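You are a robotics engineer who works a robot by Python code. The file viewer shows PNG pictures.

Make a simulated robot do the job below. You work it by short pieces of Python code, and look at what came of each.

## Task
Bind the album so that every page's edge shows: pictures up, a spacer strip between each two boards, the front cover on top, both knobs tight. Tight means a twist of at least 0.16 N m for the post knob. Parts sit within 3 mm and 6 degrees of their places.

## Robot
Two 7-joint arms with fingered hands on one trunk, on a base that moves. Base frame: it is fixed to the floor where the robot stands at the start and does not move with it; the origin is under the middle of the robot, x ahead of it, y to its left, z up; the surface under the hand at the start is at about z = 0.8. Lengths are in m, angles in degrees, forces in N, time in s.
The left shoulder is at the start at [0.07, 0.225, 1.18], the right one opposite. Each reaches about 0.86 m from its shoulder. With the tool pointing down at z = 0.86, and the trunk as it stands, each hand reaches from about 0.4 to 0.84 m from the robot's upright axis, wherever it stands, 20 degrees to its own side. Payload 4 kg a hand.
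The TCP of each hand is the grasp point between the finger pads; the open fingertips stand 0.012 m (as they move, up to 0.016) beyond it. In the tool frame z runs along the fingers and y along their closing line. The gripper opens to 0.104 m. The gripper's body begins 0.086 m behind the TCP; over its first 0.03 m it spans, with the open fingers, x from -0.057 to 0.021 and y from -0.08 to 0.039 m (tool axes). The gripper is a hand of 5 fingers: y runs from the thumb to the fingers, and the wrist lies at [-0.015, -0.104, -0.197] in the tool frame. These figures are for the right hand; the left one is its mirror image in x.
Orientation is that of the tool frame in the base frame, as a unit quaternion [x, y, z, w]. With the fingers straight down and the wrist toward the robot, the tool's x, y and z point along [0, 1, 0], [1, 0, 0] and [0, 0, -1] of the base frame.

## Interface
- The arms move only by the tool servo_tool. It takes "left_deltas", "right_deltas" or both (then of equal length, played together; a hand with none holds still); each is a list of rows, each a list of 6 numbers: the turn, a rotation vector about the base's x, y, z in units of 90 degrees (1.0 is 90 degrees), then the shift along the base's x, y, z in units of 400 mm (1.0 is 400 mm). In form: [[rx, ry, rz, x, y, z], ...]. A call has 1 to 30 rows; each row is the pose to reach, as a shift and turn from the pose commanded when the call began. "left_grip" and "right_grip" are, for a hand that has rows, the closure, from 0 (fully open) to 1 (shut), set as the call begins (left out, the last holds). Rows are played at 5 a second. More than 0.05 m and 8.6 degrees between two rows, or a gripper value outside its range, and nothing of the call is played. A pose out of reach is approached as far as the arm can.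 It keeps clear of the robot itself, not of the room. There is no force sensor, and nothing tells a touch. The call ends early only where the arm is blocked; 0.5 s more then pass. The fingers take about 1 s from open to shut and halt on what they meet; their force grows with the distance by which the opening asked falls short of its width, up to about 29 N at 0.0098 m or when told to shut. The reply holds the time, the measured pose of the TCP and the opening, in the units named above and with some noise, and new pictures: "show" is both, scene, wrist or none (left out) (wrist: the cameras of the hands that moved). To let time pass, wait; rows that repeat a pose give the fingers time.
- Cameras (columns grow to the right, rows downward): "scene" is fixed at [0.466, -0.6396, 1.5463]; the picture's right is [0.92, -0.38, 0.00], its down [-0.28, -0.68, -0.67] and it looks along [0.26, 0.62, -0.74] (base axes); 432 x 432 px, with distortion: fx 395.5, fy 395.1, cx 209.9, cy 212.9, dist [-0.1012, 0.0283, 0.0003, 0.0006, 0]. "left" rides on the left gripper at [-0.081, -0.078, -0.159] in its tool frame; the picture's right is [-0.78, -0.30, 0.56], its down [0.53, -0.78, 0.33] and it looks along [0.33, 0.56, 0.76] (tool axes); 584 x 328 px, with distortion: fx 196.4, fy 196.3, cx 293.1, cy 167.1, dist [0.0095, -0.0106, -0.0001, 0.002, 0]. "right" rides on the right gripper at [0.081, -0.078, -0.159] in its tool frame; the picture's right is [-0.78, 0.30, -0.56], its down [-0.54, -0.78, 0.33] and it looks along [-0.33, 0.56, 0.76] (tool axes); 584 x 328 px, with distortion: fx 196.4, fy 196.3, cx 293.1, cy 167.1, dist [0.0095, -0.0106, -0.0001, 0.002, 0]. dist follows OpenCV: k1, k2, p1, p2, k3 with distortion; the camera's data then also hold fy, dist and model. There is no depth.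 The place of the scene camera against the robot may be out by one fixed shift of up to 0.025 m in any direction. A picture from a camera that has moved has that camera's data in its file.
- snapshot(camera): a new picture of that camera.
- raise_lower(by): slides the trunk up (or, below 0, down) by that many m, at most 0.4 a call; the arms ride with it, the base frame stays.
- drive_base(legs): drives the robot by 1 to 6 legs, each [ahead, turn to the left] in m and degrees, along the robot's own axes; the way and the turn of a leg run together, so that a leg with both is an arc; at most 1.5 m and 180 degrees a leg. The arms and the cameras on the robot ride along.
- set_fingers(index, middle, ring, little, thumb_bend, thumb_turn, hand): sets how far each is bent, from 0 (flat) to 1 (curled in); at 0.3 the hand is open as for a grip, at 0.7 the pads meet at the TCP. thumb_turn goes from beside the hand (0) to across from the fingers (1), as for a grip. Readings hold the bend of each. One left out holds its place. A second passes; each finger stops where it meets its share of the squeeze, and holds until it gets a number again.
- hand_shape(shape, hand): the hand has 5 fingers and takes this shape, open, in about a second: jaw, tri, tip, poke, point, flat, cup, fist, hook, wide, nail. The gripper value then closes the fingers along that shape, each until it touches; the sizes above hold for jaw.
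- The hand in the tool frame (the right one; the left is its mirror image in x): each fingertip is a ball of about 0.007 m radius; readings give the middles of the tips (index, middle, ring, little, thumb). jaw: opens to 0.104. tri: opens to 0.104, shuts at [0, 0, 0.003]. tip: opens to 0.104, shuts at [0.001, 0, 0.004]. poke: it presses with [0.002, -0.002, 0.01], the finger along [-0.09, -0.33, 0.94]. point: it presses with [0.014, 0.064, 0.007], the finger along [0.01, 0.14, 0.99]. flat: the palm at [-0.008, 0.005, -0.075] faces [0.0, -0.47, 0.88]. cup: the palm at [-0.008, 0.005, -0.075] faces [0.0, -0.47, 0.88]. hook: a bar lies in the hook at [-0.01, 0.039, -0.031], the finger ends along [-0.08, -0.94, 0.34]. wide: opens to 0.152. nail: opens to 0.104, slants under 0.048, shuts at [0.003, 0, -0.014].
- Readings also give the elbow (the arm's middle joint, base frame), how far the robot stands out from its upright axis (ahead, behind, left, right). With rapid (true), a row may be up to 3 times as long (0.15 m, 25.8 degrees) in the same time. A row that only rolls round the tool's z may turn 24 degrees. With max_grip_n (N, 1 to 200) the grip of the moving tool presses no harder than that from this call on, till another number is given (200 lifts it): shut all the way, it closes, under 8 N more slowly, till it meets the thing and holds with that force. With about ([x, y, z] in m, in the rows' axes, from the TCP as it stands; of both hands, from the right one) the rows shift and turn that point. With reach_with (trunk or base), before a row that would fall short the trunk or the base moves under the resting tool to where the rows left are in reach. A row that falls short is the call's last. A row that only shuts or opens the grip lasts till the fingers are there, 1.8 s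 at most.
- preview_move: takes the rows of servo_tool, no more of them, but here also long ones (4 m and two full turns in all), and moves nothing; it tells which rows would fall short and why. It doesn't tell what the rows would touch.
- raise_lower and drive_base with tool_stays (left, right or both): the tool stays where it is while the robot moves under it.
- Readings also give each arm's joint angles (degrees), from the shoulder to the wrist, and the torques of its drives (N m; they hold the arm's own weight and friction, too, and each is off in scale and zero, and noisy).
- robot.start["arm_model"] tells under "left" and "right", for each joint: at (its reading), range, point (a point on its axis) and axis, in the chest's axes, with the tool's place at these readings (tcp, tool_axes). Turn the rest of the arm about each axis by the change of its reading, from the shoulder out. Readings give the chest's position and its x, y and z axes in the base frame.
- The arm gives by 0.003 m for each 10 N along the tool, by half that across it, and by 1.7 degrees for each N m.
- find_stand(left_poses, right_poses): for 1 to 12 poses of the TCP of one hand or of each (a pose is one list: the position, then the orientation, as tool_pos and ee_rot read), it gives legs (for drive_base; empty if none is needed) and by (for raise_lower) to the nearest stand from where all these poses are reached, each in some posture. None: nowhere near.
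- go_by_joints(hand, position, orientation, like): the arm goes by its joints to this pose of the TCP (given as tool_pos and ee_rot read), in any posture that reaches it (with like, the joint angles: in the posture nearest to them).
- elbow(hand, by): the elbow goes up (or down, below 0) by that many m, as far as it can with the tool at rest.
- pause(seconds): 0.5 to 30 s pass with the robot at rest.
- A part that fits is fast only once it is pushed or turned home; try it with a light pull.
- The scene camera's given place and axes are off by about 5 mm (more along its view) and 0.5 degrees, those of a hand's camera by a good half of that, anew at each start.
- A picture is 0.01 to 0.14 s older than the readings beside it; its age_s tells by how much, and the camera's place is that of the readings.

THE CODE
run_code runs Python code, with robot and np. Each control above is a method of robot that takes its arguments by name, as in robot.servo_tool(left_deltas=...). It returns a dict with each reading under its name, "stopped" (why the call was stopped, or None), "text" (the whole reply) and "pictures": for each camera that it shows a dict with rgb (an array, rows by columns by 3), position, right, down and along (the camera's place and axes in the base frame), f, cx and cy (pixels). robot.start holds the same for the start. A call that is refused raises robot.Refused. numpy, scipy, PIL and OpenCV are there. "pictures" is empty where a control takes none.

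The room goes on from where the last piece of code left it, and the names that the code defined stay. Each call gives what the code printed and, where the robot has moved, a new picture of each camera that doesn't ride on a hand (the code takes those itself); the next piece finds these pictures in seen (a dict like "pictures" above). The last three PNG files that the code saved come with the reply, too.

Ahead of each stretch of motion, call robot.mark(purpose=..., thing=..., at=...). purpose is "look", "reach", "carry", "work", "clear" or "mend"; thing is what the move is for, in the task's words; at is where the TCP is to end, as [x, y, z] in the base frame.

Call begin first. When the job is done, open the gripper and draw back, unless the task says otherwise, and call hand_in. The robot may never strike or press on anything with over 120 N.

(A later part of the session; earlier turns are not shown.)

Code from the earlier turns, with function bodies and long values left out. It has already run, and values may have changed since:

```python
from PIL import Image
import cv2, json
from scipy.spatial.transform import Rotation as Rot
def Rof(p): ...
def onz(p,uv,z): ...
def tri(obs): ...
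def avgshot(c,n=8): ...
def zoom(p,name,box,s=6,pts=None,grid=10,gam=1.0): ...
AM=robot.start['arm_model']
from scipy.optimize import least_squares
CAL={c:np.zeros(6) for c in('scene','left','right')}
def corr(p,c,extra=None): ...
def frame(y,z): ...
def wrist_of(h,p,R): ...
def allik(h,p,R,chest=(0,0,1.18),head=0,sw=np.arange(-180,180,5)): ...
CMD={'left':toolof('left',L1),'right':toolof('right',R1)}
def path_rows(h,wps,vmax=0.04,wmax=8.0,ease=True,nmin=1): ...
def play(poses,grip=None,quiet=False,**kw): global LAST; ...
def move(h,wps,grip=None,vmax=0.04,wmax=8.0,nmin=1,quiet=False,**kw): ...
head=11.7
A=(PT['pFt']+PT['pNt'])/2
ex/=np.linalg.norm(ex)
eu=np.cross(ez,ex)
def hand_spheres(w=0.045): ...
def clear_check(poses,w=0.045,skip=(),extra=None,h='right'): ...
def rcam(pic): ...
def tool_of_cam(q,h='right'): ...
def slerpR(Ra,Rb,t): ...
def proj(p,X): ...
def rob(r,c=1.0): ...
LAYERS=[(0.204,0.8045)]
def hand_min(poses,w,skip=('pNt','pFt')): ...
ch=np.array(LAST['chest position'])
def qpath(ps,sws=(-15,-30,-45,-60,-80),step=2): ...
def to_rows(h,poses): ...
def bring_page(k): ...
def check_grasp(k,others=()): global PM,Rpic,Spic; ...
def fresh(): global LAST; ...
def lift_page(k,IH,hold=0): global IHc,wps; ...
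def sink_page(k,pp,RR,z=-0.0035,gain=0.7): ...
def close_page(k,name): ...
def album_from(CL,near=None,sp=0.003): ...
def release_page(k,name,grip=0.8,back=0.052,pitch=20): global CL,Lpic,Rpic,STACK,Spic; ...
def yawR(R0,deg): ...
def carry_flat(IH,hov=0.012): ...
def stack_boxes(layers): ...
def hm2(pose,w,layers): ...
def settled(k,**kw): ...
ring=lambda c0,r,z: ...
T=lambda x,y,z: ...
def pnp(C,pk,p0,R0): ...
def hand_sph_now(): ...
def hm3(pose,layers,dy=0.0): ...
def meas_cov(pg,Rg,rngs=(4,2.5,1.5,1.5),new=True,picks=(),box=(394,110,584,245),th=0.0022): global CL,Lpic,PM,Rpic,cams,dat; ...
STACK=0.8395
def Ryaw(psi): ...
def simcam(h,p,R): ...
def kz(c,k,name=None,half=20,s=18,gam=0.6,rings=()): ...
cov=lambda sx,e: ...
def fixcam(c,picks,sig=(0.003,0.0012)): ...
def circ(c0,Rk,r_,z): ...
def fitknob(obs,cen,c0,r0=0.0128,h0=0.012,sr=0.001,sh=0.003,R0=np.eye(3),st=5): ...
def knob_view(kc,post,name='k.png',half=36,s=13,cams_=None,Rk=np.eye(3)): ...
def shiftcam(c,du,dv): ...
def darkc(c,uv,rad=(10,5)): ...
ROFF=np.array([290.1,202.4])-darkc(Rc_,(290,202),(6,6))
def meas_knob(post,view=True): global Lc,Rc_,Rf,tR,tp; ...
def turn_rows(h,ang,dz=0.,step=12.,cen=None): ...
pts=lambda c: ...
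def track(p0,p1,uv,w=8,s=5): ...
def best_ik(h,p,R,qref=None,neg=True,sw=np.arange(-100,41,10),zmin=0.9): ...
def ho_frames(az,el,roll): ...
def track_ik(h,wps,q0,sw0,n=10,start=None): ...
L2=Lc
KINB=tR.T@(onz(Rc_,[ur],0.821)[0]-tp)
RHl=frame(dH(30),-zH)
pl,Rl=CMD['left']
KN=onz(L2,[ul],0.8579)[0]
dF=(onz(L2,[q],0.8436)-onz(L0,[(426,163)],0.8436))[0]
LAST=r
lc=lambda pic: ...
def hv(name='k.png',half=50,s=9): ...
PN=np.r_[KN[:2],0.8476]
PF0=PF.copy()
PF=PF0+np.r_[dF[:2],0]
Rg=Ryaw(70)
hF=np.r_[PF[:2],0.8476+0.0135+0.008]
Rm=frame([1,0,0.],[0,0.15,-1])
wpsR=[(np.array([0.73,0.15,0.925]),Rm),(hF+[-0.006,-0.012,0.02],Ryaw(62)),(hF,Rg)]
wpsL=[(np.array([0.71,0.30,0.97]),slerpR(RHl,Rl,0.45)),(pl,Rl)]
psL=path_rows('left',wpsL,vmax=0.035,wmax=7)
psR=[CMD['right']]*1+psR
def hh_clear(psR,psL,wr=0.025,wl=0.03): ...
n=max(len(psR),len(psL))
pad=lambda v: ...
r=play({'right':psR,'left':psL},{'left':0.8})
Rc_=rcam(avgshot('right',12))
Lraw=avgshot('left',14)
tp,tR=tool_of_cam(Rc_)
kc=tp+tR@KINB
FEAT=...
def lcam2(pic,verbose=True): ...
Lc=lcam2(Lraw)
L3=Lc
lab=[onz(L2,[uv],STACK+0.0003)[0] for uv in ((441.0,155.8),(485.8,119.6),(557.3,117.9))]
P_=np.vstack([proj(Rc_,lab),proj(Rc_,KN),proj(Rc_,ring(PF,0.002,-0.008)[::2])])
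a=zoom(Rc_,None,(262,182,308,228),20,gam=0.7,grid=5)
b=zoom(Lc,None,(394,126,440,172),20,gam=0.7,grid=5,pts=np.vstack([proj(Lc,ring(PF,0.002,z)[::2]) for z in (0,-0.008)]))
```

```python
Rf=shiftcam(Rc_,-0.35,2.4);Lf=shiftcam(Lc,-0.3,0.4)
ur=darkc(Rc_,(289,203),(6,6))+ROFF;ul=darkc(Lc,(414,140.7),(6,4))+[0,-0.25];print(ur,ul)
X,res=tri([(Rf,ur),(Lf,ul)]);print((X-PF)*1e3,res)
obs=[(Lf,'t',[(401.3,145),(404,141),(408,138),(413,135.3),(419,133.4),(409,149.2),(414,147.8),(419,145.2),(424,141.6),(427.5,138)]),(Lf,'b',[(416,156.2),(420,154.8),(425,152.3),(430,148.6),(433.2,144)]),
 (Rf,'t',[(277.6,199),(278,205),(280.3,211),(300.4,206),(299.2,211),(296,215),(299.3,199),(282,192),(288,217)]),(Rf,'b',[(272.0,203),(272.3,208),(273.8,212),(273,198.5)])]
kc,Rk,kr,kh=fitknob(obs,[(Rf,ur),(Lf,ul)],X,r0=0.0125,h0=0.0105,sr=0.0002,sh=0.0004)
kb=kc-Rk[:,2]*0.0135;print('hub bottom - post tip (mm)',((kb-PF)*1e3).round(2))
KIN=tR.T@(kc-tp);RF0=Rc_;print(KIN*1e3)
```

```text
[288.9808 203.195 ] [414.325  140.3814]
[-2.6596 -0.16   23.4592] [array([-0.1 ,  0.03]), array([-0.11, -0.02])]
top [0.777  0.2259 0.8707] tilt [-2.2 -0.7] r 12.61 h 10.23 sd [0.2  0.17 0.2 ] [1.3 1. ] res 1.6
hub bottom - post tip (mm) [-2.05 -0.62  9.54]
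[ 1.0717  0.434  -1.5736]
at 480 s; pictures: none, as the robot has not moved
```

```python
p,R=CMD['right'];D=Rot.from_rotvec(np.radians([1.4,0.3,0])).as_matrix()
tgt=PF+[-0.0004,0.0,0.0022]
pt=tgt+D@(p-kb);Rt=D@R;print((pt-p)*1e3)
r=move('right',[(pt,Rt)],vmax=0.0028,nmin=3)
RFEAT=[(tuple(int(round(x)) for x in uv),z) for uv,z in (((208,164),0.8579),((219,201),STACK),((247,293),STACK),((182,273),STACK),((237,226),STACK),((238,255),STACK),((185,147),STACK))]
RF0=Rf
def rcam2(pic,pred=None,verbose=True):
    c=rcam(pic);c0=shiftcam(c,-0.35,2.4);pk=[];g0=RF0['rgb'].astype(np.float32).mean(2);g1=c['rgb'].astype(np.float32).mean(2)
    for uv,z in RFEAT:
        X_=onz(RF0,[uv],z)[0];u0=proj(c0,X_)[0]
        J=np.array([proj(c0,onz(RF0,[np.array(uv)+d],z)[0])[0]-u0 for d in ([1,0],[0,1])]).T
        w=7;M=np.c_[J,u0-J@[w+4,w+4]].astype(np.float32)
        b=cv2.warpAffine(g1,M,(2*w+9,2*w+9),flags=cv2.INTER_CUBIC|cv2.WARP_INVERSE_MAP);a=g0[uv[1]-w:uv[1]+w+1,uv[0]-w:uv[0]+w+1]
        m=cv2.matchTemplate(b,a,cv2.TM_CCOEFF_NORMED);j,i=np.unravel_index(m.argmax(),m.shape);W=np.eye(2,3,dtype=np.float32);W[:,2]=[i,j]
        try: cc,W=cv2.findTransformECC(a,b,W,cv2.MOTION_TRANSLATION,(3,40,1e-5),None,1)
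        except cv2.error: continue
        if cc>0.9: pk.append((X_,u0+J@(W[:,2]-4)))
    f=lambda x:np.concatenate([rob((proj(corr(c0,x),X_)[0]-uv)/0.2) for X_,uv in pk]+[x[:3]/0.003,x[3:]/0.0015])
    s=least_squares(f,np.zeros(6),x_scale=0.001)
    if verbose: print('rcam2',len(pk),np.degrees(s.x[:3]).round(2),(s.x[3:]*1e3).round(2),'res',np.abs(s.fun[:-6]).max().round(1))
    return corr(c0,s.x)
def meas_far(view=True):
    global Rf,Lf,tp,tR
    Rf=rcam2(avgshot('right',12));Lf=shiftcam(lcam2(avgshot('left',12)),-0.3,0.4);tp,tR=tool_of_cam(Rf)
    k0=tp+tR@KIN
    ul=darkc(Lf,proj(Lf,k0)[0],(6,4))+[0,-0.25];ur=darkc(Rf,(289,203),(6,6))+ROFF
    X,res=tri([(Rf,ur),(Lf,ul)]);print('top-post',((X-PF)*1e3).round(2),'by hand',((k0-PF)*1e3).round(2),'px',ur.round(1),ul.round(1),res,'tq',LAST['right_joint torques'],LAST['right_fingertips'][0],LAST['right_fingertips'][4])
    if view: knob_view(X,PF,cams_=(Rf,Lf),half=28,s=16)
    return X
X=meas_far()
```

```text
[ 1.7127  0.3303 -7.341 ]
t 481.2 stopped=None
 right p=[0.7807 0.2255 0.8617] dp=[-0.3 -0.9 -0.1] dR=[-0.14 -0.41  0.07] w=0.0195 q=[77.3, 3.4, -89.6, 47.5, 93.3, -44.5, -19.5] elbow=[0.577, -0.1263, 1.1076]
rcam2 7 [ 0.04  0.07 -0.01] [-0.56  1.79 -0.93] res 0.4
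lcam2 10 [-0.1  -0.08  0.06] [-0.23  0.2  -1.35] res 1.2
top-post [ 0.15 -0.76 16.85] by hand [ 0.6  -0.47 16.31] px [289.  203.4] [415.  145.9] [array([-0.05,  0.02]), array([-0.05, -0.01])] tq [20.15, -1.84, 6.36, 0.94, 0.19, 0.63, -0.03] [-0.0005, 0.0152, 0.0039] [-0.0001, -0.0196, 0.0032]
at 481 s; pictures: scene, k.png
```

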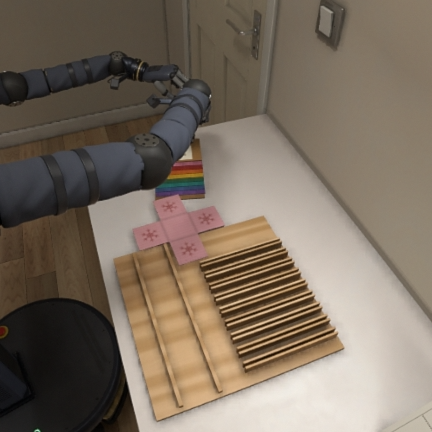

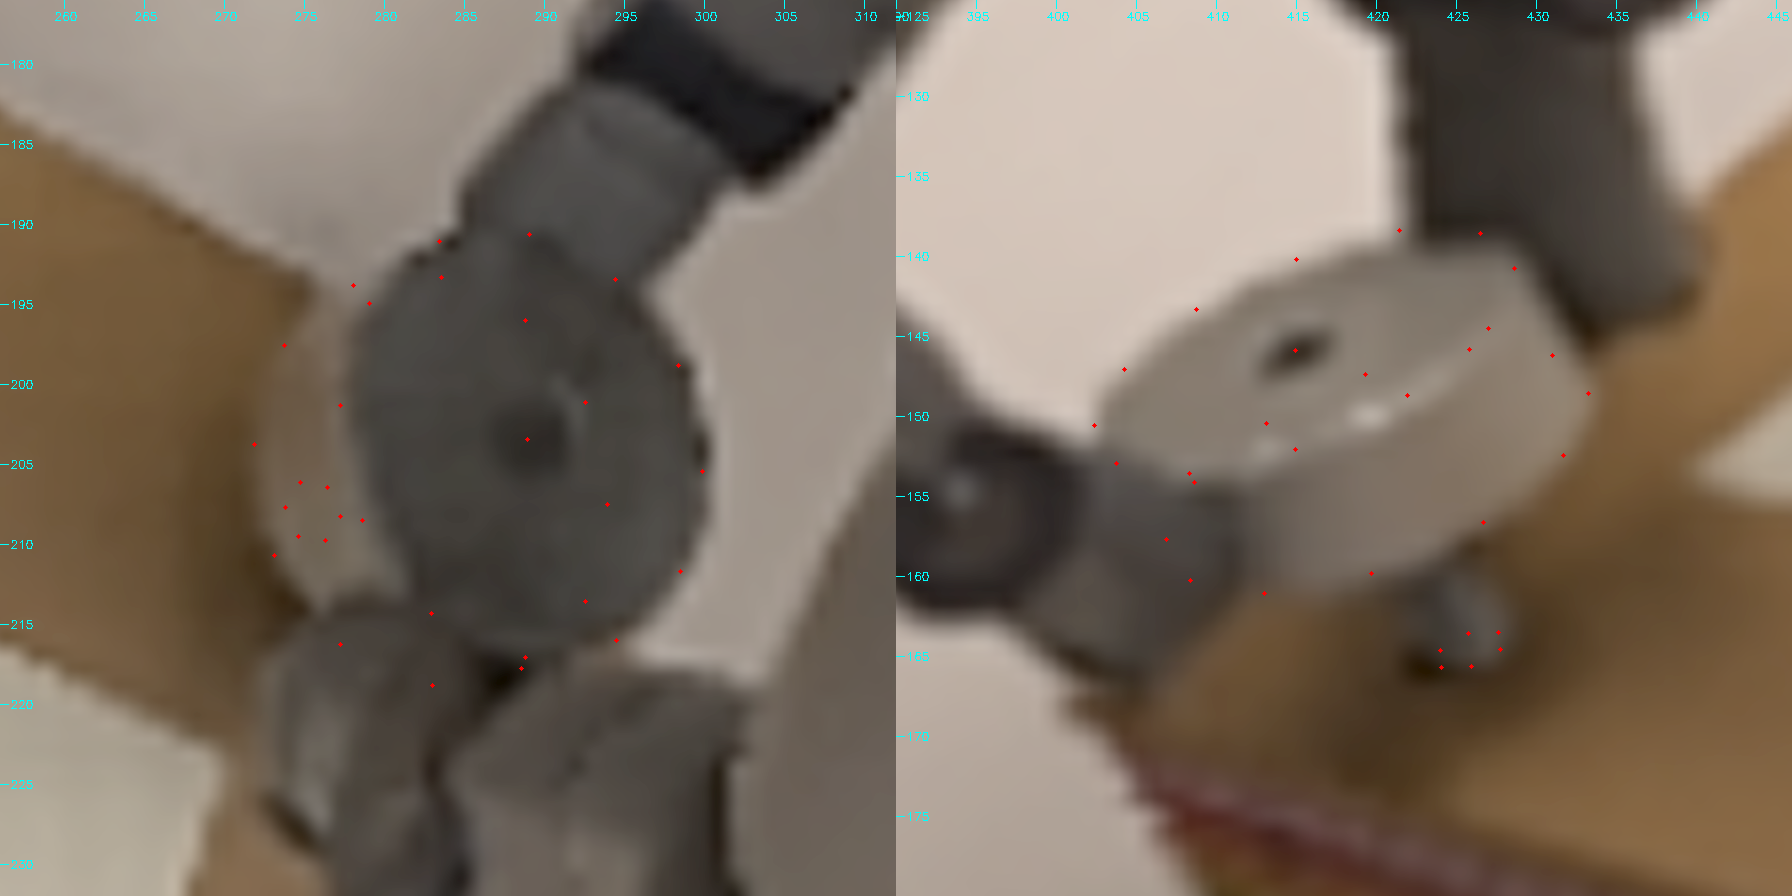

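```python
p,R=CMD['right']
r=move('right',[(p+[-0.0001,0.0002,-0.0042],R)],vmax=0.0013,nmin=3)
X=meas_far()
```

```text
t 482.4 stopped=None
 right p=[0.7814 0.2261 0.8579] dp=[ 0.5 -0.5  0.3] dR=[-0.14 -0.41  0.07] w=0.0195 q=[76.8, 3.3, -89.6, 47.2, 93.2, -44.2, -19.8] elbow=[0.5739, -0.1252, 1.105]
rcam2 7 [0.04 0.12 0.09] [-0.96  1.19 -2.07] res 0.7
lcam2 10 [-0.02 -0.04  0.13] [-0.13  0.26 -1.3 ] res 1.6
top-post [-0.52 -0.16 12.96] by hand [ 0.05 -0.16 12.32] px [289.  203.1] [417.4 148.8] [array([-0.12,  0.04]), array([-0.13, -0.02])] tq [20.28, -1.67, 6.26, 0.58, 0.17, 0.63, -0.05] [-0.0005, 0.0152, 0.0039] [-0.0001, -0.0196, 0.0032]
at 482 s; pictures: scene, k.png
```

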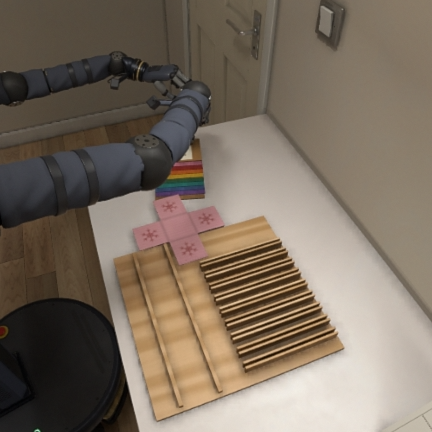

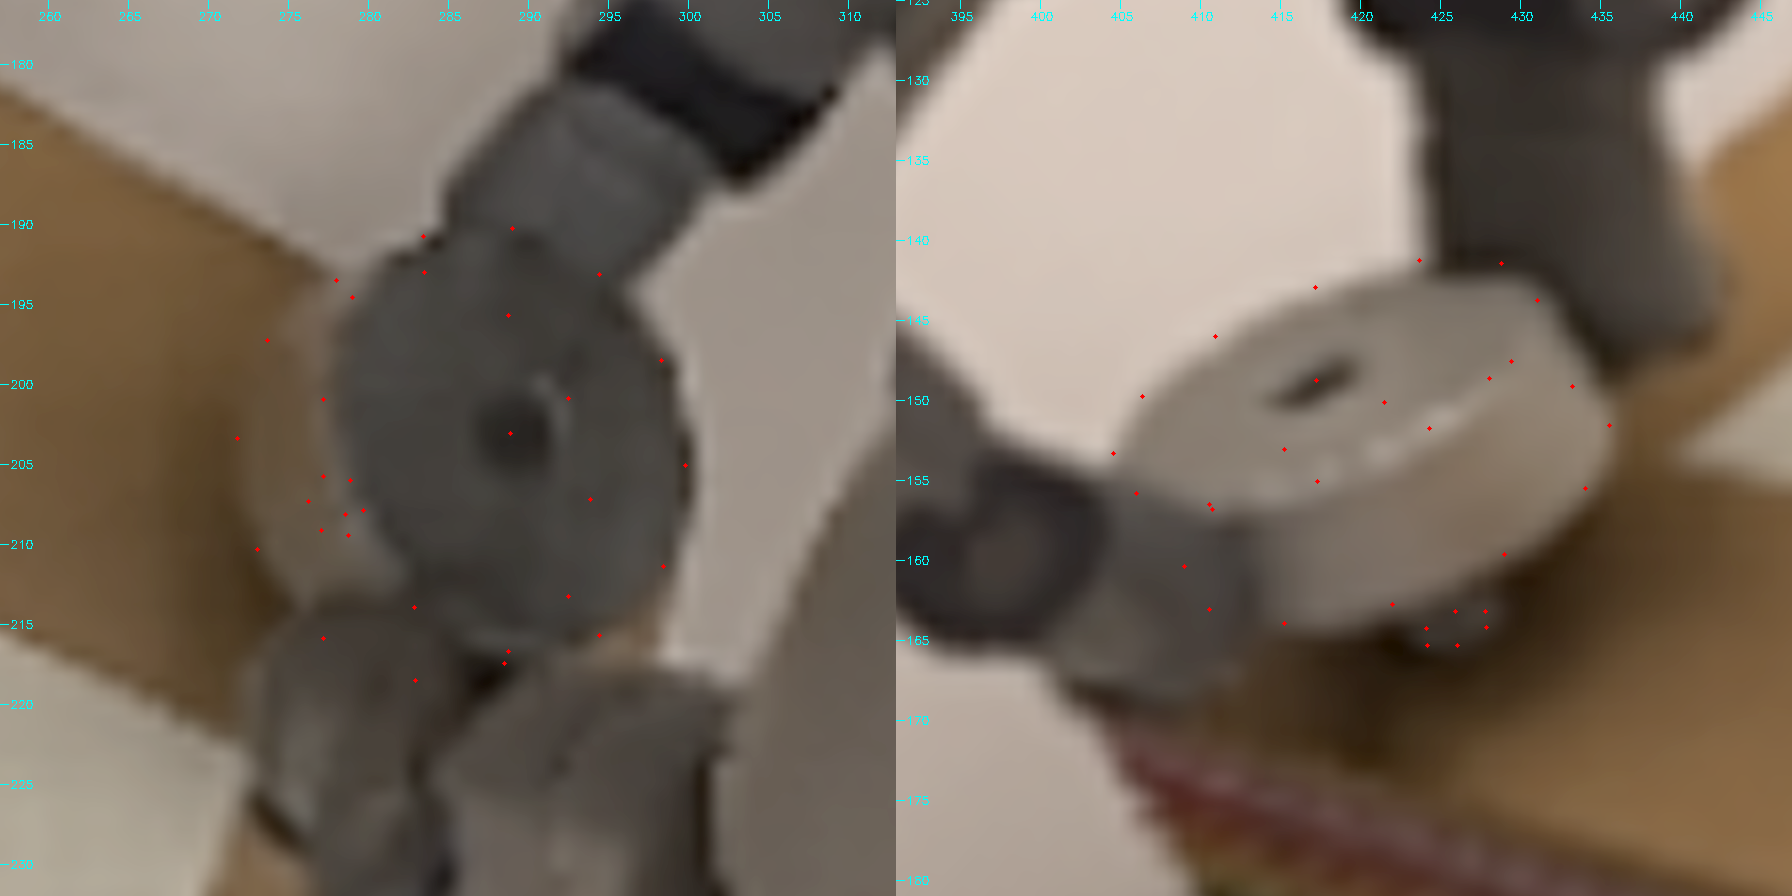

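```python
p,R=CMD['right']
r=move('right',[(p+[0.0002,0.0,-0.0033],R)],vmax=0.0012,nmin=3)
X=meas_far()
```

```text
t 483.3 stopped=None
 right p=[0.7805 0.2274 0.8567] dp=[-0.6  0.8  2.4] dR=[-0.14 -0.41  0.07] w=0.0197 q=[76.5, 3.0, -89.4, 46.6, 93.2, -44.1, -20.2] elbow=[0.5709, -0.1197, 1.1057]
rcam2 7 [-0.02  0.06  0.05] [-0.21  0.45 -1.1 ] res 0.6
lcam2 10 [0.02 0.01 0.12] [-0.15  0.22 -1.91] res 1.8
top-post [-0.61  0.21 11.05] by hand [0.04 0.43 9.91] px [289.2 203.2] [417.7 150.9] [array([-0.07,  0.02]), array([-0.07, -0.01])] tq [18.37, -1.76, 5.35, 0.49, -0.03, 0.67, -0.09] [-0.0005, 0.0152, 0.0039] [-0.0001, -0.0196, 0.0032]
at 483 s; pictures: scene, k.png
```

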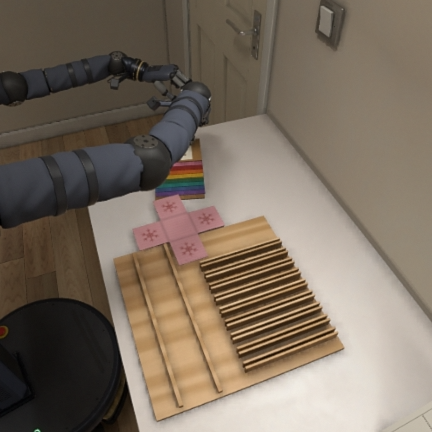

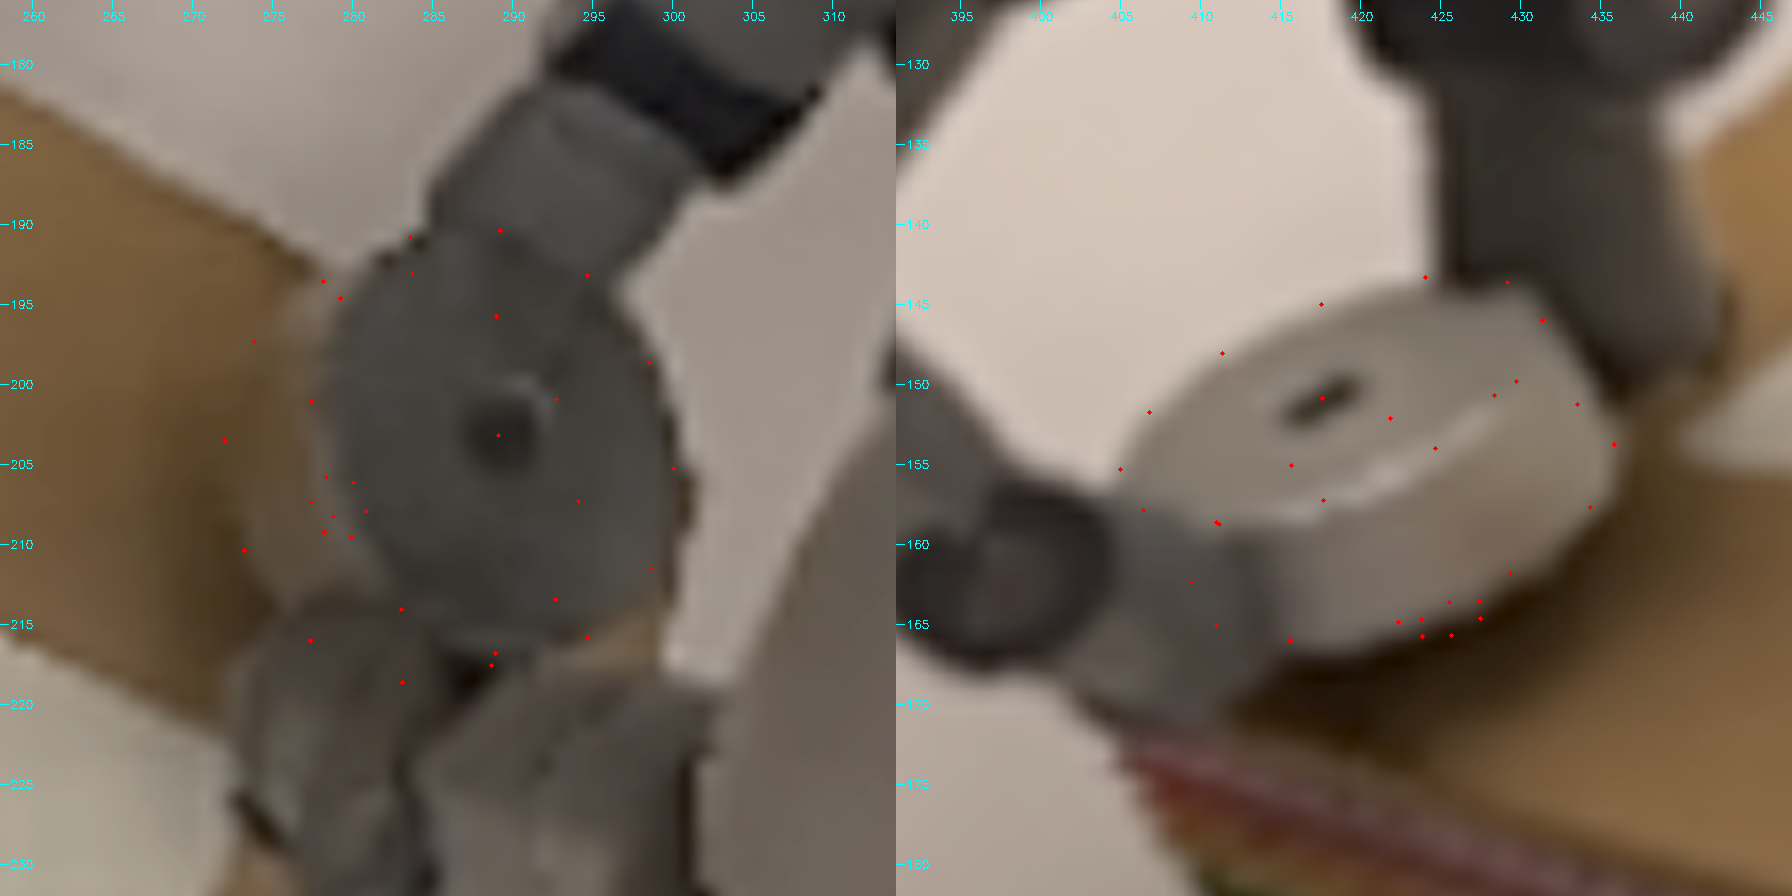

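```python
ps=turn_rows('right',-60,dz=-0.0002,step=8)
print(hh_clear(ps,[CMD['left']],wr=0.055,wl=0.02))
print(robot.preview_move(right_deltas=to_rows('right',ps))['text'][:30])
robot.mark(purpose='work',thing='start the far knob on its thread',at=[float(x) for x in CMD['right'][0]])
r=play({'right':ps});print(r['right_fingertips'],r['right_joint torques'])
La=lc(avgshot('left',10));Ra=rcam(avgshot('right',8))
robot.mark(purpose='work',thing='light pull on the far knob',at=[float(x) for x in CMD['right'][0]+[0,0,0.003]])
p,R=CMD['right']
r=move('right',[(p+[0,0,0.0032],R)],vmax=0.0013,nmin=2);print(r['right_fingertips'],r['right_joint torques'])
Lb=lc(avgshot('left',10));Rb=rcam(avgshot('right',8))
for uv in ((562,249),(552,215),(509,165),(415,186),(480,145),(418,151),(428,160)):
    q,cc=track(La,Lb,uv,w=6);q0,c0=track(L3,La,uv,w=6);print(uv,'pull',(q-uv).round(2),round(cc,2),' since hover',(q0-uv).round(2),round(c0,2))
print(darkc(Ra,(289,203),(6,6)),darkc(Rb,(289,203),(6,6)),darkc(La,(418,151),(6,4)),darkc(Lb,(418,151),(6,4)))
a=zoom(La,None,(385,125,460,200),12,gam=0.7,grid=5);b=zoom(Lb,None,(385,125,460,200),12,gam=0.7,grid=5)
Image.fromarray(np.hstack([a,b])).save('k.png')
```

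```text
[0.053 0.054 0.055 0.058 0.062 0.067 0.071 0.067 0.063]
every row is in reach
right fi
t 485.6 stopped=None
 right p=[0.7817 0.2254 0.8569] dp=[ 0.6 -1.2  2.8] dR=[-0.03 -0.32  0.14] w=0.0184 q=[81.6, -2.6, -102.0, 57.8, 50.2, -61.7, 77.8] elbow=[0.572, -0.0889, 1.1268]
[[0.0013, 0.0152, 0.0041], [-0.0083, -0.0017, -0.0594], [-0.0257, -0.004, -0.066], [-0.0374, -0.0059, -0.0696], [-0.0006, -0.0176, 0.0027]] [17.69, -2.69, 5.56, 0.31, -0.38, 0.3, 0.1]
t 486.7 stopped=None
 right p=[0.7804 0.2285 0.8563] dp=[-0.7  1.9 -1. ] dR=[0.09 0.18 0.14] w=0.0184 q=[77.1, -2.3, -94.0, 57.1, 44.3, -64.7, 74.0] elbow=[0.5684, -0.0948, 1.1064]
[[0.0013, 0.0152, 0.0041], [-0.0083, -0.0017, -0.0594], [-0.0257, -0.004, -0.066], [-0.0374, -0.0059, -0.0696], [0.0006, -0.0176, 0.0029]] [21.34, -2.58, 6.42, 0.95, -0.74, 0.38, 0.09]
(562, 249) pull [2.14 2.12] 0.91  since hover [-0.2   1.01] 0.95
(552, 215) pull [2.73 1.93] 0.98  since hover [-0.39  1.31] 0.97
(509, 165) pull [1.26 1.19] 1.0  since hover [-0.31  1.05] 0.99
(415, 186) pull [-0.58  1.29] 0.99  since hover [0.11 0.42] 1.0
(480, 145) pull [-0.25  0.85] 0.97  since hover [0.06 0.63] 0.92
(418, 151) pull [-0.35  0.9 ] 0.98  since hover [ 6.46 -2.83] 0.73
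(428, 160) pull [-0.48  1.23] 0.99  since hover [-24.2    8.06] 0.33
[290.0765 202.6197] [288.4714 202.461 ] [417.7298 151.5004] [417.4175 152.3293]
at 487 s; pictures: scene, k.png
```

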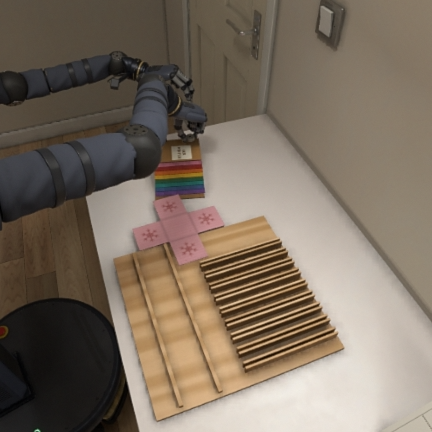

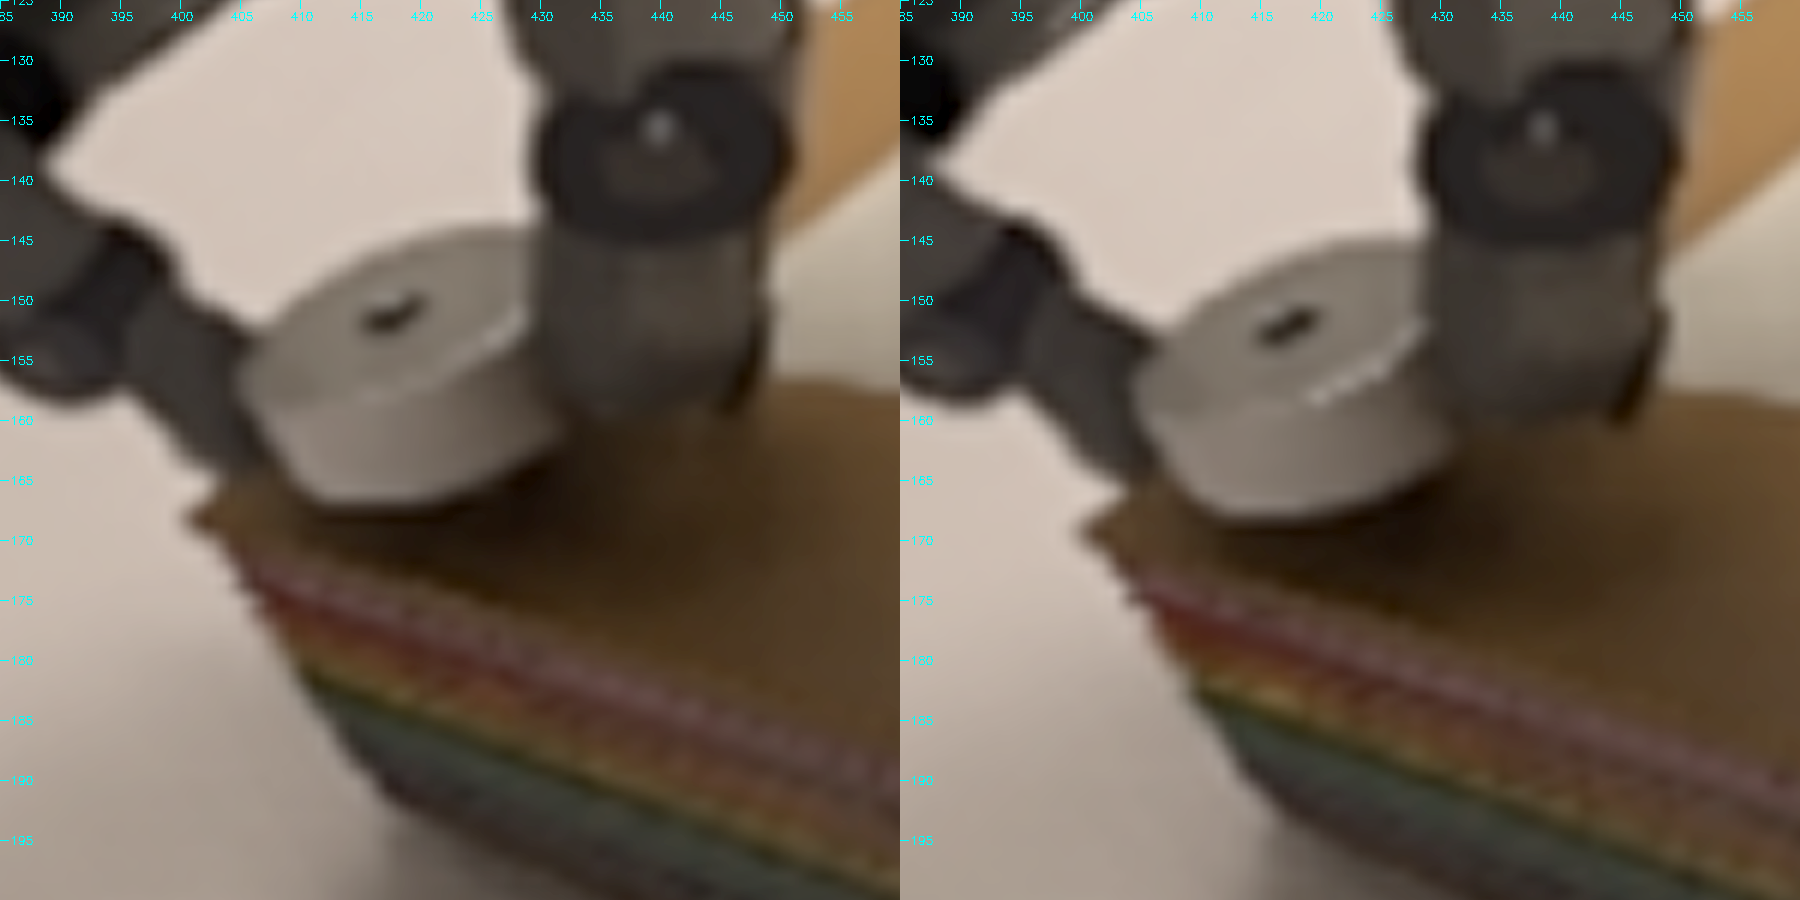

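```python
print(LAYERS);print(AM['left']['point'],AM['left']['axis'],AM['left']['tcp'],AM['left']['tool_axes'],AM['left']['at'])
HM=np.array([(277,190),(284,170),(300,143),(312,137),(340,128),(352,123),(368,130),(420,160),(470,195),(490,215),(530,208),(584,212),(584,328),(420,328),(410,290),(372,238),(320,256),(298,248),(272,230)],np.float32)
def armpts(h,p,R,sw):
    o=[x for x in allik(h,p,R,ch,head,sw=[sw]) if x[3][5]<0]
    W=wrist_of(h,p,R)
    if not o: return None,None
    E=o[0][4];return np.c_[W+np.linspace(0,1,7)[:,None]*(E-W),np.full(7,0.047)],o[0]
def body(h,p,R,w,sw):
    S_=hand_spheres(w)*([-1,1,1,1] if h=='left' else 1);X_=np.c_[p+S_[:,:3]@R.T,S_[:,3]];a,o=armpts(h,p,R,sw)
    return (X_ if a is None else np.vstack([X_,a])),o
bd=lambda a,b:(np.linalg.norm(a[:,None,:3]-b[None,:,:3],axis=2)-a[:,3][:,None]-b[:,3][None]).min()
def hold_pose(u,s,psi,lean):
    R_=Rot.from_rotvec(-Ryaw(psi)[:,0]*np.radians(lean)).as_matrix()@Ryaw(psi)
    tops=[(0.013-ln,top) for ln,top in LAYERS];zt=max(t for e,t in tops if e<u)
    return np.r_[(A+eu*u+ex*s)[:2],zt+0.011],R_
print(hold_pose(-0.15,0,72,18)[1][:,2])
for u,s,psi,lean in ((-0.15,0.0,72,18),(-0.15,0.03,72,18),(-0.15,0.04,60,10),(-0.165,0.04,60,15),(-0.165,0.04,50,15),(-0.165,0.03,72,5),(-0.165,0.04,85,15)):
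    p_,R_=hold_pose(u,s,psi,lean);c=corr(simcam('right',p_,R_),CAL['right']);uv=proj(c,[PN+[0,0,0.005],PF+[0,0,0.005]])
    Br,o=body('right',p_,R_,0.002,-70)
    cl=[[round(bd(Br,body('left',P_+[0,0,0.008],Ryaw(a_),0.046,-75)[0]),3) for a_ in (90,70,50,20)] for P_ in (PN,PF)]
    print(u,s,psi,lean,uv.round().tolist(),[round(cv2.pointPolygonTest(HM,(float(a),float(b)),True)) for a,b in uv],cl,o[3].round(),hand_min([(p_+[0,0,0.0],R_)],0.002,skip=tuple('layer%d'%i for i in range(10))))
for nm,P_ in (('near',PN),('far',PF)):
    for a_ in (90,75,60,30,0,-30,-60,-75,-90,-105,-120):
        o=[x for x in allik('left',P_+[0,0,0.006],Ryaw(a_),ch,head,sw=np.arange(-110,21,10)) if x[3][5]<0]
        if o: b=max(o,key=lambda x:x[2]);print(nm,a_,'sw %d..%d'%(o[0][0],o[-1][0]),'best',b[0],round(b[2]),b[3].round().astype(int).tolist())
```

```text
[(0.204, 0.8045), (0.192, 0.8085), (np.float64(0.18), 0.8125), (np.float64(0.168), 0.8165), (np.float64(0.156), 0.8205), (np.float64(0.14400000000000002), 0.8245), (np.float64(0.132), 0.8285), (np.float64(0.12), 0.8325), (np.float64(0.108), 0.8365), (0.096, 0.8395)]
[[0.0698, 0.1551, 0.0001], [0.0698, 0.2251, 0.0001], [0.1572, 0.2706, -0.0088], [0.3705, 0.3605, -0.0223], [0.4246, 0.2824, 0.0128], [0.4999, 0.1011, 0.0894], [0.5329, 0.1011, 0.0455]] [[0.0, -1.0, 0.0001], [0.1006, 0.0001, 0.9949], [-0.8836, -0.4596, 0.0894], [0.0908, -0.3555, -0.9303], [-0.3572, 0.8603, -0.3637], [-0.6892, -0.5055, -0.519], [-0.6016, 0.0001, 0.7988]] [0.6042, 0.086, -0.1078] [[-0.0004, 1.0, -0.0004], [1.0, 0.0004, -0.0003], [-0.0003, -0.0004, -1.0]] [84.21, 27.36, -66.41, 96.45, 53.14, -94.33, 59.67]
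[ 0.0955  0.2939 -0.9511]
-0.15 0.0 72 18 [[290.0, 96.0], [331.0, 130.0]] [-47, -1] [[np.float64(0.071), np.float64(0.077), np.float64(0.079), np.float64(0.088)], [np.float64(0.067), np.float64(0.069), np.float64(0.073), np.float64(0.074)]] [ 50.  37. -68.  94.  72. -34. -17.] (0.012174694496115019, 'table', 16, 0)
-0.15 0.03 72 18 [[272.0, 81.0], [317.0, 118.0]] [-68, -17] [[np.float64(0.082), np.float64(0.091), np.float64(0.082), np.float64(0.103)], [np.float64(0.067), np.float64(0.069), np.float64(0.072), np.float64(0.074)]] [ 51.  36. -67.  88.  80. -34. -26.] (0.012174694496115019, 'table', 16, 0)
-0.15 0.04 60 10 [[249.0, 51.0], [304.0, 91.0]] [-106, -46] [[np.float64(0.08), np.float64(0.081), np.float64(0.072), np.float64(0.079)], [np.float64(0.059), np.float64(0.062), np.float64(0.068), np.float64(0.064)]] [ 54.  34. -69.  90.  58. -42.   4.] (0.01315639131962792, 'table', 16, 0)
-0.165 0.04 60 15 [[248.0, 50.0], [300.0, 89.0]] [-106, -49] [[np.float64(0.095), np.float64(0.101), np.float64(0.09), np.float64(0.109)], [np.float64(0.077), np.float64(0.08), np.float64(0.086), np.float64(0.082)]] [ 50.  38. -67.  93.  57. -36.   2.] (0.008531670160312583, 'table', 16, 0)
-0.165 0.04 50 15 [[223.0, 39.0], [283.0, 78.0]] [-129, -66] [[np.float64(0.096), np.float64(0.096), np.float64(0.088), np.float64(0.093)], [np.float64(0.077), np.float64(0.08), np.float64(0.087), np.float64(0.081)]] [ 49.  38. -69.  98.  38. -39.  26.] (0.008531670160312583, 'table', 16, 0)
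-0.165 0.03 72 5 [[292.0, 53.0], [337.0, 96.0]] [-86, -31] [[np.float64(0.084), np.float64(0.087), np.float64(0.076), np.float64(0.097)], [np.float64(0.069), np.float64(0.071), np.float64(0.075), np.float64(0.068)]] [ 56.  34. -69.  87.  73. -48. -16.] (0.009814169963743452, 'table', 16, 0)
-0.165 0.04 85 15 [[297.0, 81.0], [336.0, 121.0]] [-58, -8] [[np.float64(0.095), np.float64(0.101), np.float64(0.093), np.float64(0.117)], [np.float64(0.076), np.float64(0.081), np.float64(0.082), np.float64(0.083)]] [ 54.  34. -66.  78.  99. -46. -52.] (0.008531670160312583, 'table', 16, 0)
near 90 sw -110..10 best -110 19 [89, 9, -114, 70, 74, -96, 142]
near 75 sw -110..10 best -110 24 [91, 13, -115, 79, 67, -91, 134]
near 60 sw -110..10 best -110 30 [91, 17, -115, 86, 61, -85, 125]
near 30 sw -110..20 best -100 41 [85, 29, -106, 96, 45, -74, 99]
near 0 sw -110..20 best -90 46 [76, 38, -93, 98, 44, -58, 62]
near -30 sw -110..20 best -90 53 [75, 41, -91, 91, 69, -43, 15]
near -60 sw -110..20 best -80 59 [68, 36, -78, 78, 96, -55, -39]
near -75 sw -110..20 best -80 52 [70, 33, -78, 69, 106, -63, -60]
near -90 sw -110..10 best -90 44 [77, 28, -90, 60, 120, -69, -80]
near -105 sw -110..0 best -90 35 [78, 21, -90, 49, 122, -80, -96]
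near -120 sw -110..-20 best -100 26 [81, 14, -101, 37, 130, -89, -114]
far 90 sw -110..0 best -90 16 [79, -7, -95, 34, 55, -98, 121]
far 75 sw -110..10 best -100 23 [83, 0, -104, 50, 60, -91, 118]
far 60 sw -110..10 best -100 29 [83, 6, -104, 61, 56, -85, 110]
far 30 sw -110..10 best -90 41 [78, 18, -95, 74, 44, -73, 86]
far 0 sw -110..20 best -90 48 [78, 25, -93, 78, 51, -54, 54]
far -30 sw -110..20 best -90 50 [77, 27, -92, 70, 79, -42, 4]
far -60 sw -110..20 best -90 44 [78, 21, -91, 52, 113, -53, -52]
far -75 sw -110..20 best -90 36 [78, 14, -91, 38, 122, -65, -75]
at 487 s; pictures: none, as the robot has not moved
```

```python
p,R=CMD['right']
pH,RH=hold_pose(-0.158,0.03,68,15);pH[2]=0.8248;pH[:2]+=[0.0005,0.002]
wpsR=[(p+[0,-0.004,0.032],R),(pH+[0.012,0.02,0.045],slerpR(R,RH,0.8)),(pH+[0,0,0.010],RH)]
psR=path_rows('right',wpsR,vmax=0.03,wmax=7)
pl_,Rl_=CMD['left'];hL=np.r_[PF[:2]+[0.0003,0.002],0.876]
wpsL=[(np.array([0.80,0.32,0.915]),Rot.from_rotvec(-Ryaw(-5)[:,0]*np.radians(10)).as_matrix()@Ryaw(-5)),(hL+[0.003,0.012,0.022],Ryaw(55)),(hL,Ryaw(70))]
psL=[CMD['left']]*3+path_rows('left',wpsL,vmax=0.03,wmax=8.3)
n=max(len(psR),len(psL));pad=lambda v:v+[v[-1]]*(n-len(v));print(len(psR),len(psL))
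print([round(bd(body('right',*a,0.05,-75)[0],body('left',*b,0.046,-70)[0]),3) for a,b in zip(pad(psR),pad(psL))])
t=robot.preview_move(right_deltas=to_rows('right',pad(psR)),left_deltas=to_rows('left',pad(psL)))['text'];print(t[:60])
clear_check(psR[2:],0.05)
assert t.startswith('every')
robot.mark(purpose='clear',thing='far knob, started on its thread',at=[float(x) for x in p+[0,0,0.03]])
r=play({'right':[(p,R)]},{'right':0.56},quiet=True)
robot.mark(purpose='reach',thing="album's free end (right hand) and far knob (left hand)",at=[float(x) for x in np.r_[hL[:2],0.857]])
r=play({'right':psR,'left':psL},{'left':0.56})
Rc_=rcam(avgshot('right',10));Lc=lc(avgshot('left',10));S=avgshot('scene',6)
print(r['left_fingertips'],r['left_joint torques'],r['right_joint torques'])
P_=np.vstack([circ(PN+[0,0,0.0103],np.eye(3),0.0125,0)[::30],circ(PF+[0,0,0.0103],np.eye(3),0.0125,0)[::30]]+[[np.r_[(A+ex*sx*0.065+eu*(0.013-ln))[:2],top] for sx in (-1,1)] for ln,top in LAYERS])
Image.fromarray(np.vstack([zoom(Lc,None,(0,0,584,328),3,grid=50,pts=proj(Lc,P_)),zoom(Rc_,None,(0,0,584,328),3,grid=50,pts=proj(Rc_,P_))])).save('h.png')
```

```text
11 19
[np.float64(0.072), np.float64(0.081), np.float64(0.095), np.float64(0.107), np.float64(0.119), np.float64(0.126), np.float64(0.139), np.float64(0.156), np.float64(0.152), np.float64(0.153), np.float64(0.15), np.float64(0.139), np.float64(0.13), np.float64(0.118), np.float64(0.105), np.float64(0.092), np.float64(0.081), np.float64(0.072), np.float64(0.068)]
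every row is in reach
left fingertips at the last pose, as n
clear {'table': (0.014, 8), 'card2': (0.019, 8), 'layer0': (0.01, 8), 'layer1': (0.008, 8), 'layer2': (0.013, 8), 'layer3': (0.015, 8), 'layer4': (0.011, 8), 'layer5': (0.007, 8), 'layer6': (0.004, 8), 'layer7': (0.011, 8), 'layer8': (0.018, 7), 'layer9': (0.026, 2)}
t 492.5 stopped=None
 right p=[0.7228 0.0797 0.8344] dp=[-0.5 -1.5 -0.4] dR=[ 0.04  0.24 -0.18] w=0.0453 q=[86.4, 36.1, -117.4, 92.0, 76.7, -8.8, 10.0] elbow=[0.5677, -0.3129, 1.1511]
 left p=[0.7818 0.2298 0.8752] dp=[ 2.3  1.8 -0.8] dR=[-0.23  0.04  0.19] w=0.0449 q=[66.5, 1.4, -64.0, 55.2, 19.8, -103.4, 99.0] elbow=[0.4707, 0.301, 1.0559]
[[-0.0076, 0.0295, 0.0044], [0.0085, 0.0303, 0.0039], [0.0251, -0.0076, -0.055], [0.038, -0.0086, -0.0626], [-0.0004, -0.031, 0.0028]] [20.13, -2.49, 3.57, 2.82, -1.03, -0.11, 0.27] [17.23, -0.29, 7.53, -0.06, -0.02, 0.99, 0.01]
at 493 s; pictures: scene, h.png
```

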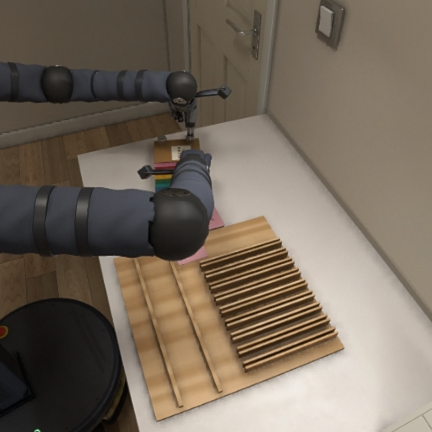

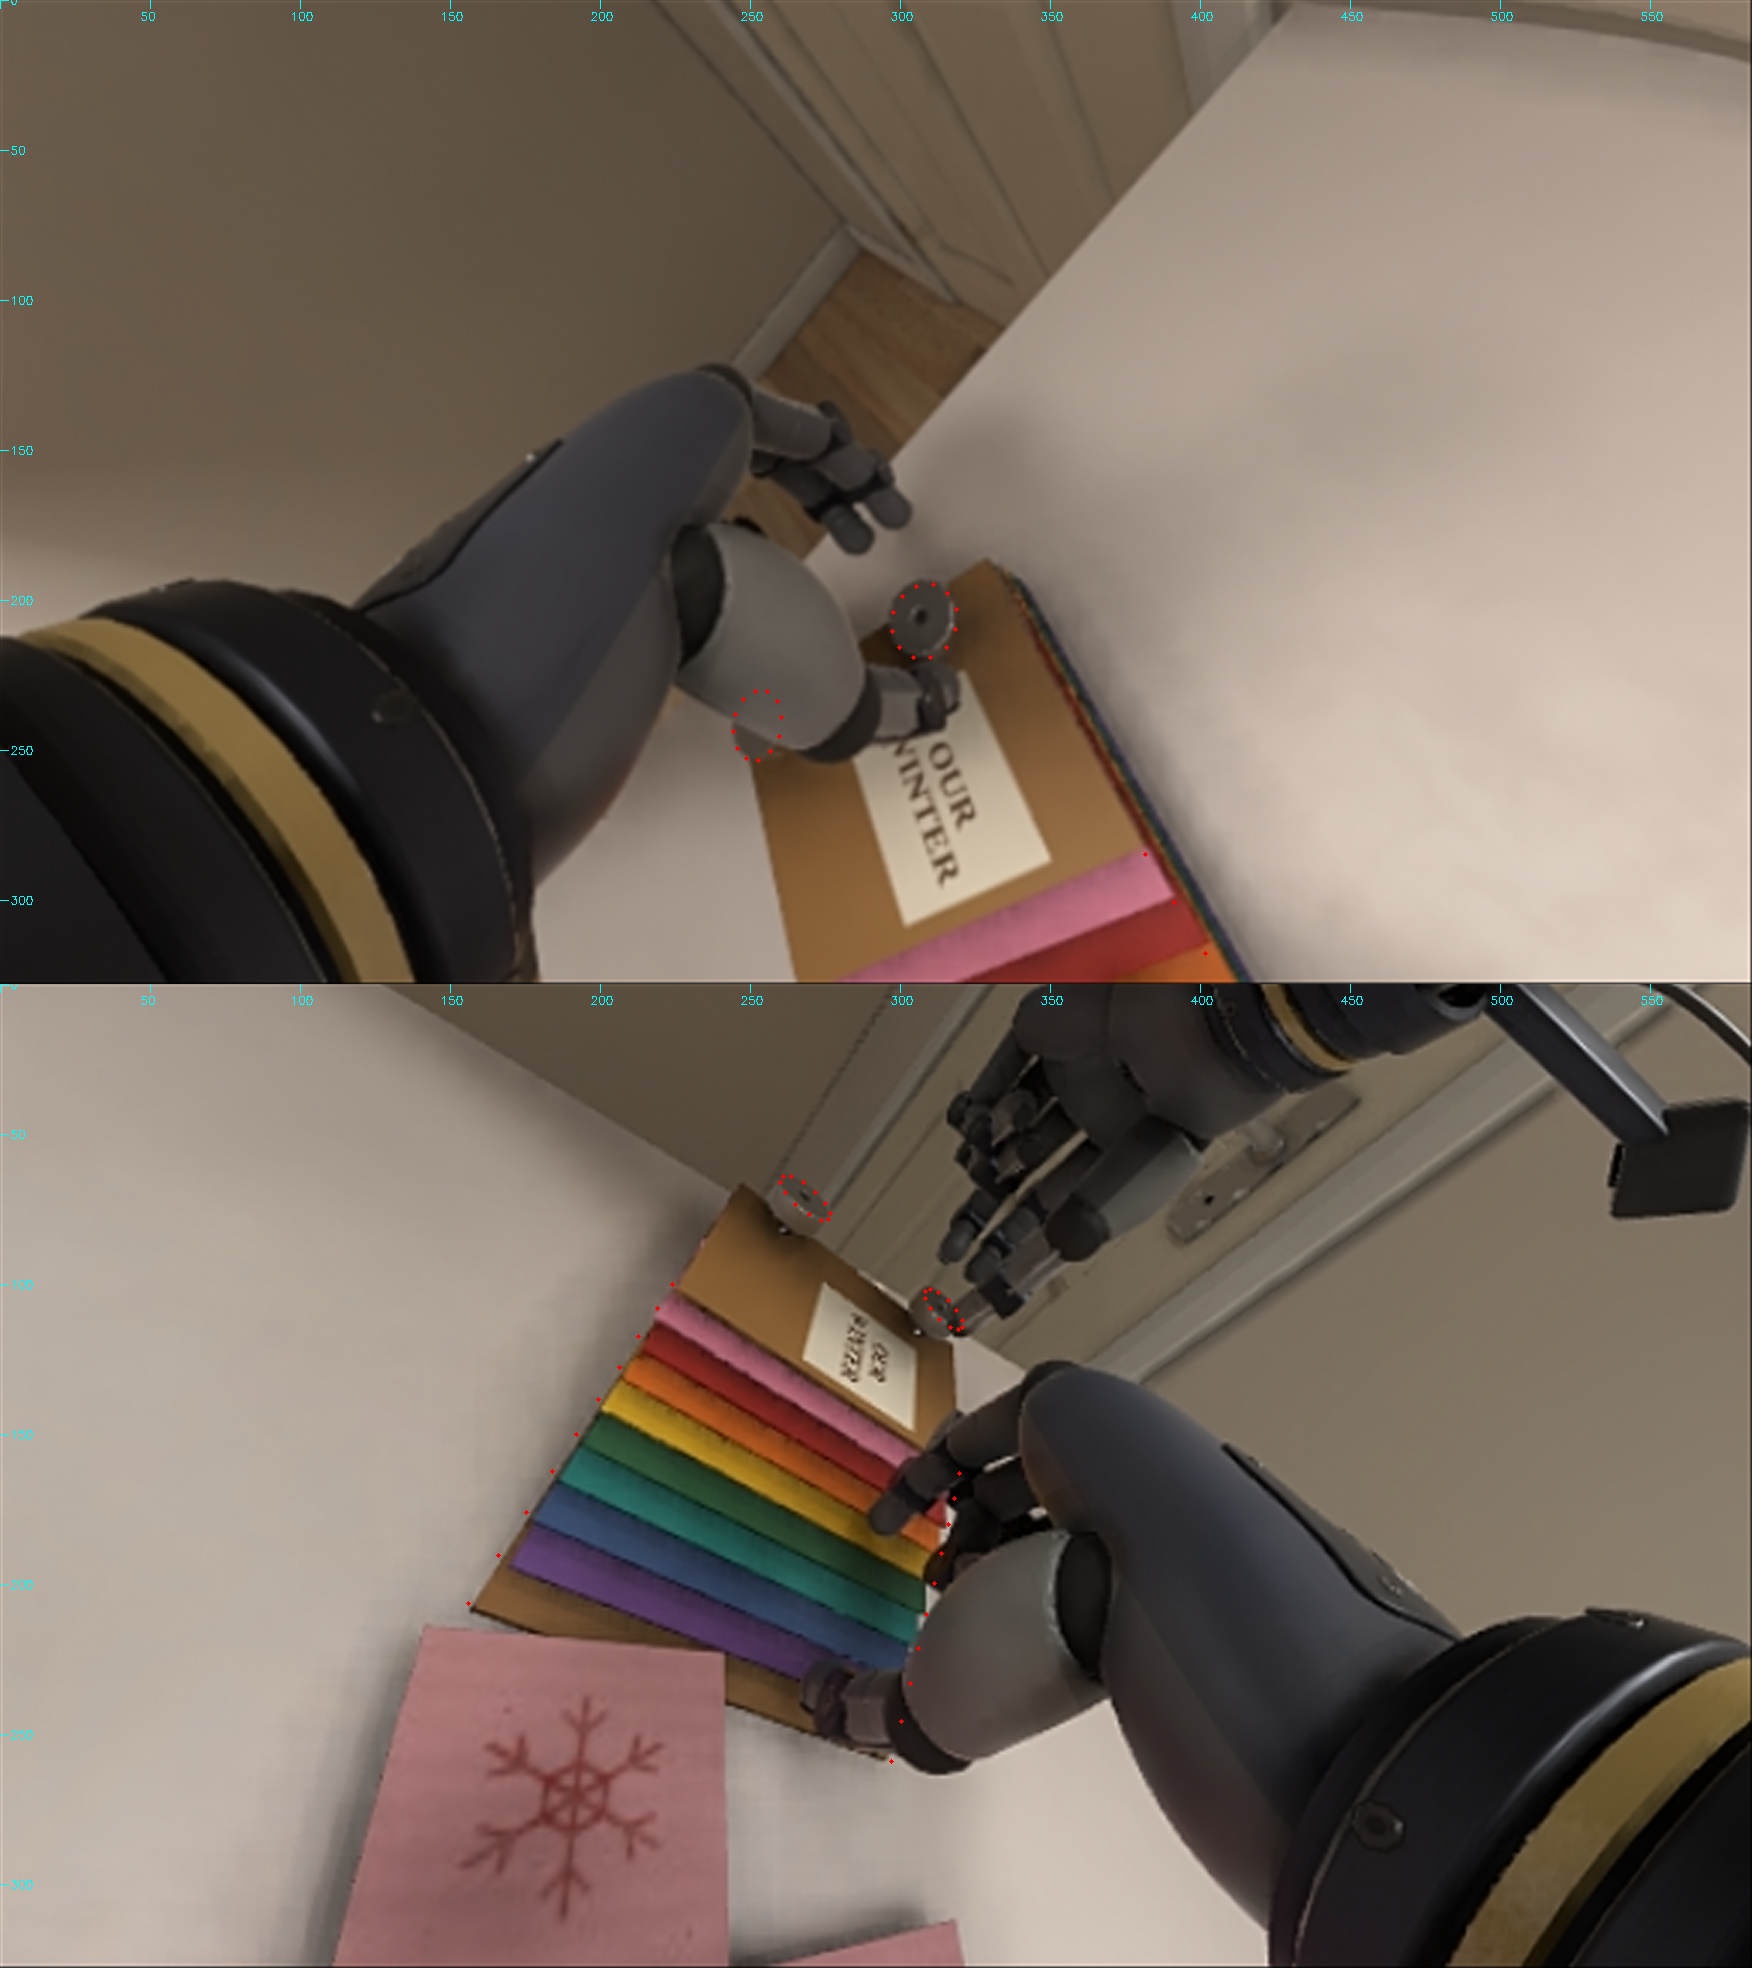

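```python
tp,tR=tool_of_cam(Rc_);lp,lR=tool_of_cam(Lc,'left');print(tp,lp)
for nm,t_ in (('index',[0.001,0.008,0.004]),('thumb',[0,-0.0085,0.0033])):
    X_=tp+tR@t_;print(nm,'u %.4f s %.4f z %.4f'%((X_-A)@eu,(X_-A)@ex,X_[2]))
ul=darkc(Lc,(306.7,205.3),(6,6));print(ul,onz(Lc,[ul],0.8580),lR.T@(onz(Lc,[ul],0.858)[0]-lp)*1e3)
a=zoom(Rc_,None,(245,55,335,130),12,gam=0.7,grid=5)
b=zoom(Lc,None,(282,180,332,230),18,gam=0.7,grid=5,pts=proj(Lc,circ(onz(Lc,[ul],0.858)[0],np.eye(3),0.0125,0)[::30]))
Image.fromarray(np.hstack([a,b])).save('k.png')
tg=np.array([np.r_[(A+eu*u_+ex*0.03)[:2],z_] for u_,z_ in ((-0.143,0.8205),(-0.155,0.8165),(-0.167,0.8125),(-0.179,0.8085))])
zoom(Rc_,'r.png',(230,160,330,260),9,gam=0.8,pts=proj(Rc_,tg));
```

```text
[0.7221 0.0806 0.8343] [0.7825 0.23   0.8755]
index u -0.1481 s 0.0287 z 0.8325
thumb u -0.1642 s 0.0283 z 0.8289
[306.9634 205.6498] [[0.7794 0.2275 0.858 ]] [ 2.0659 -3.2812 17.4737]
at 493 s; pictures: k.png, r.png
```

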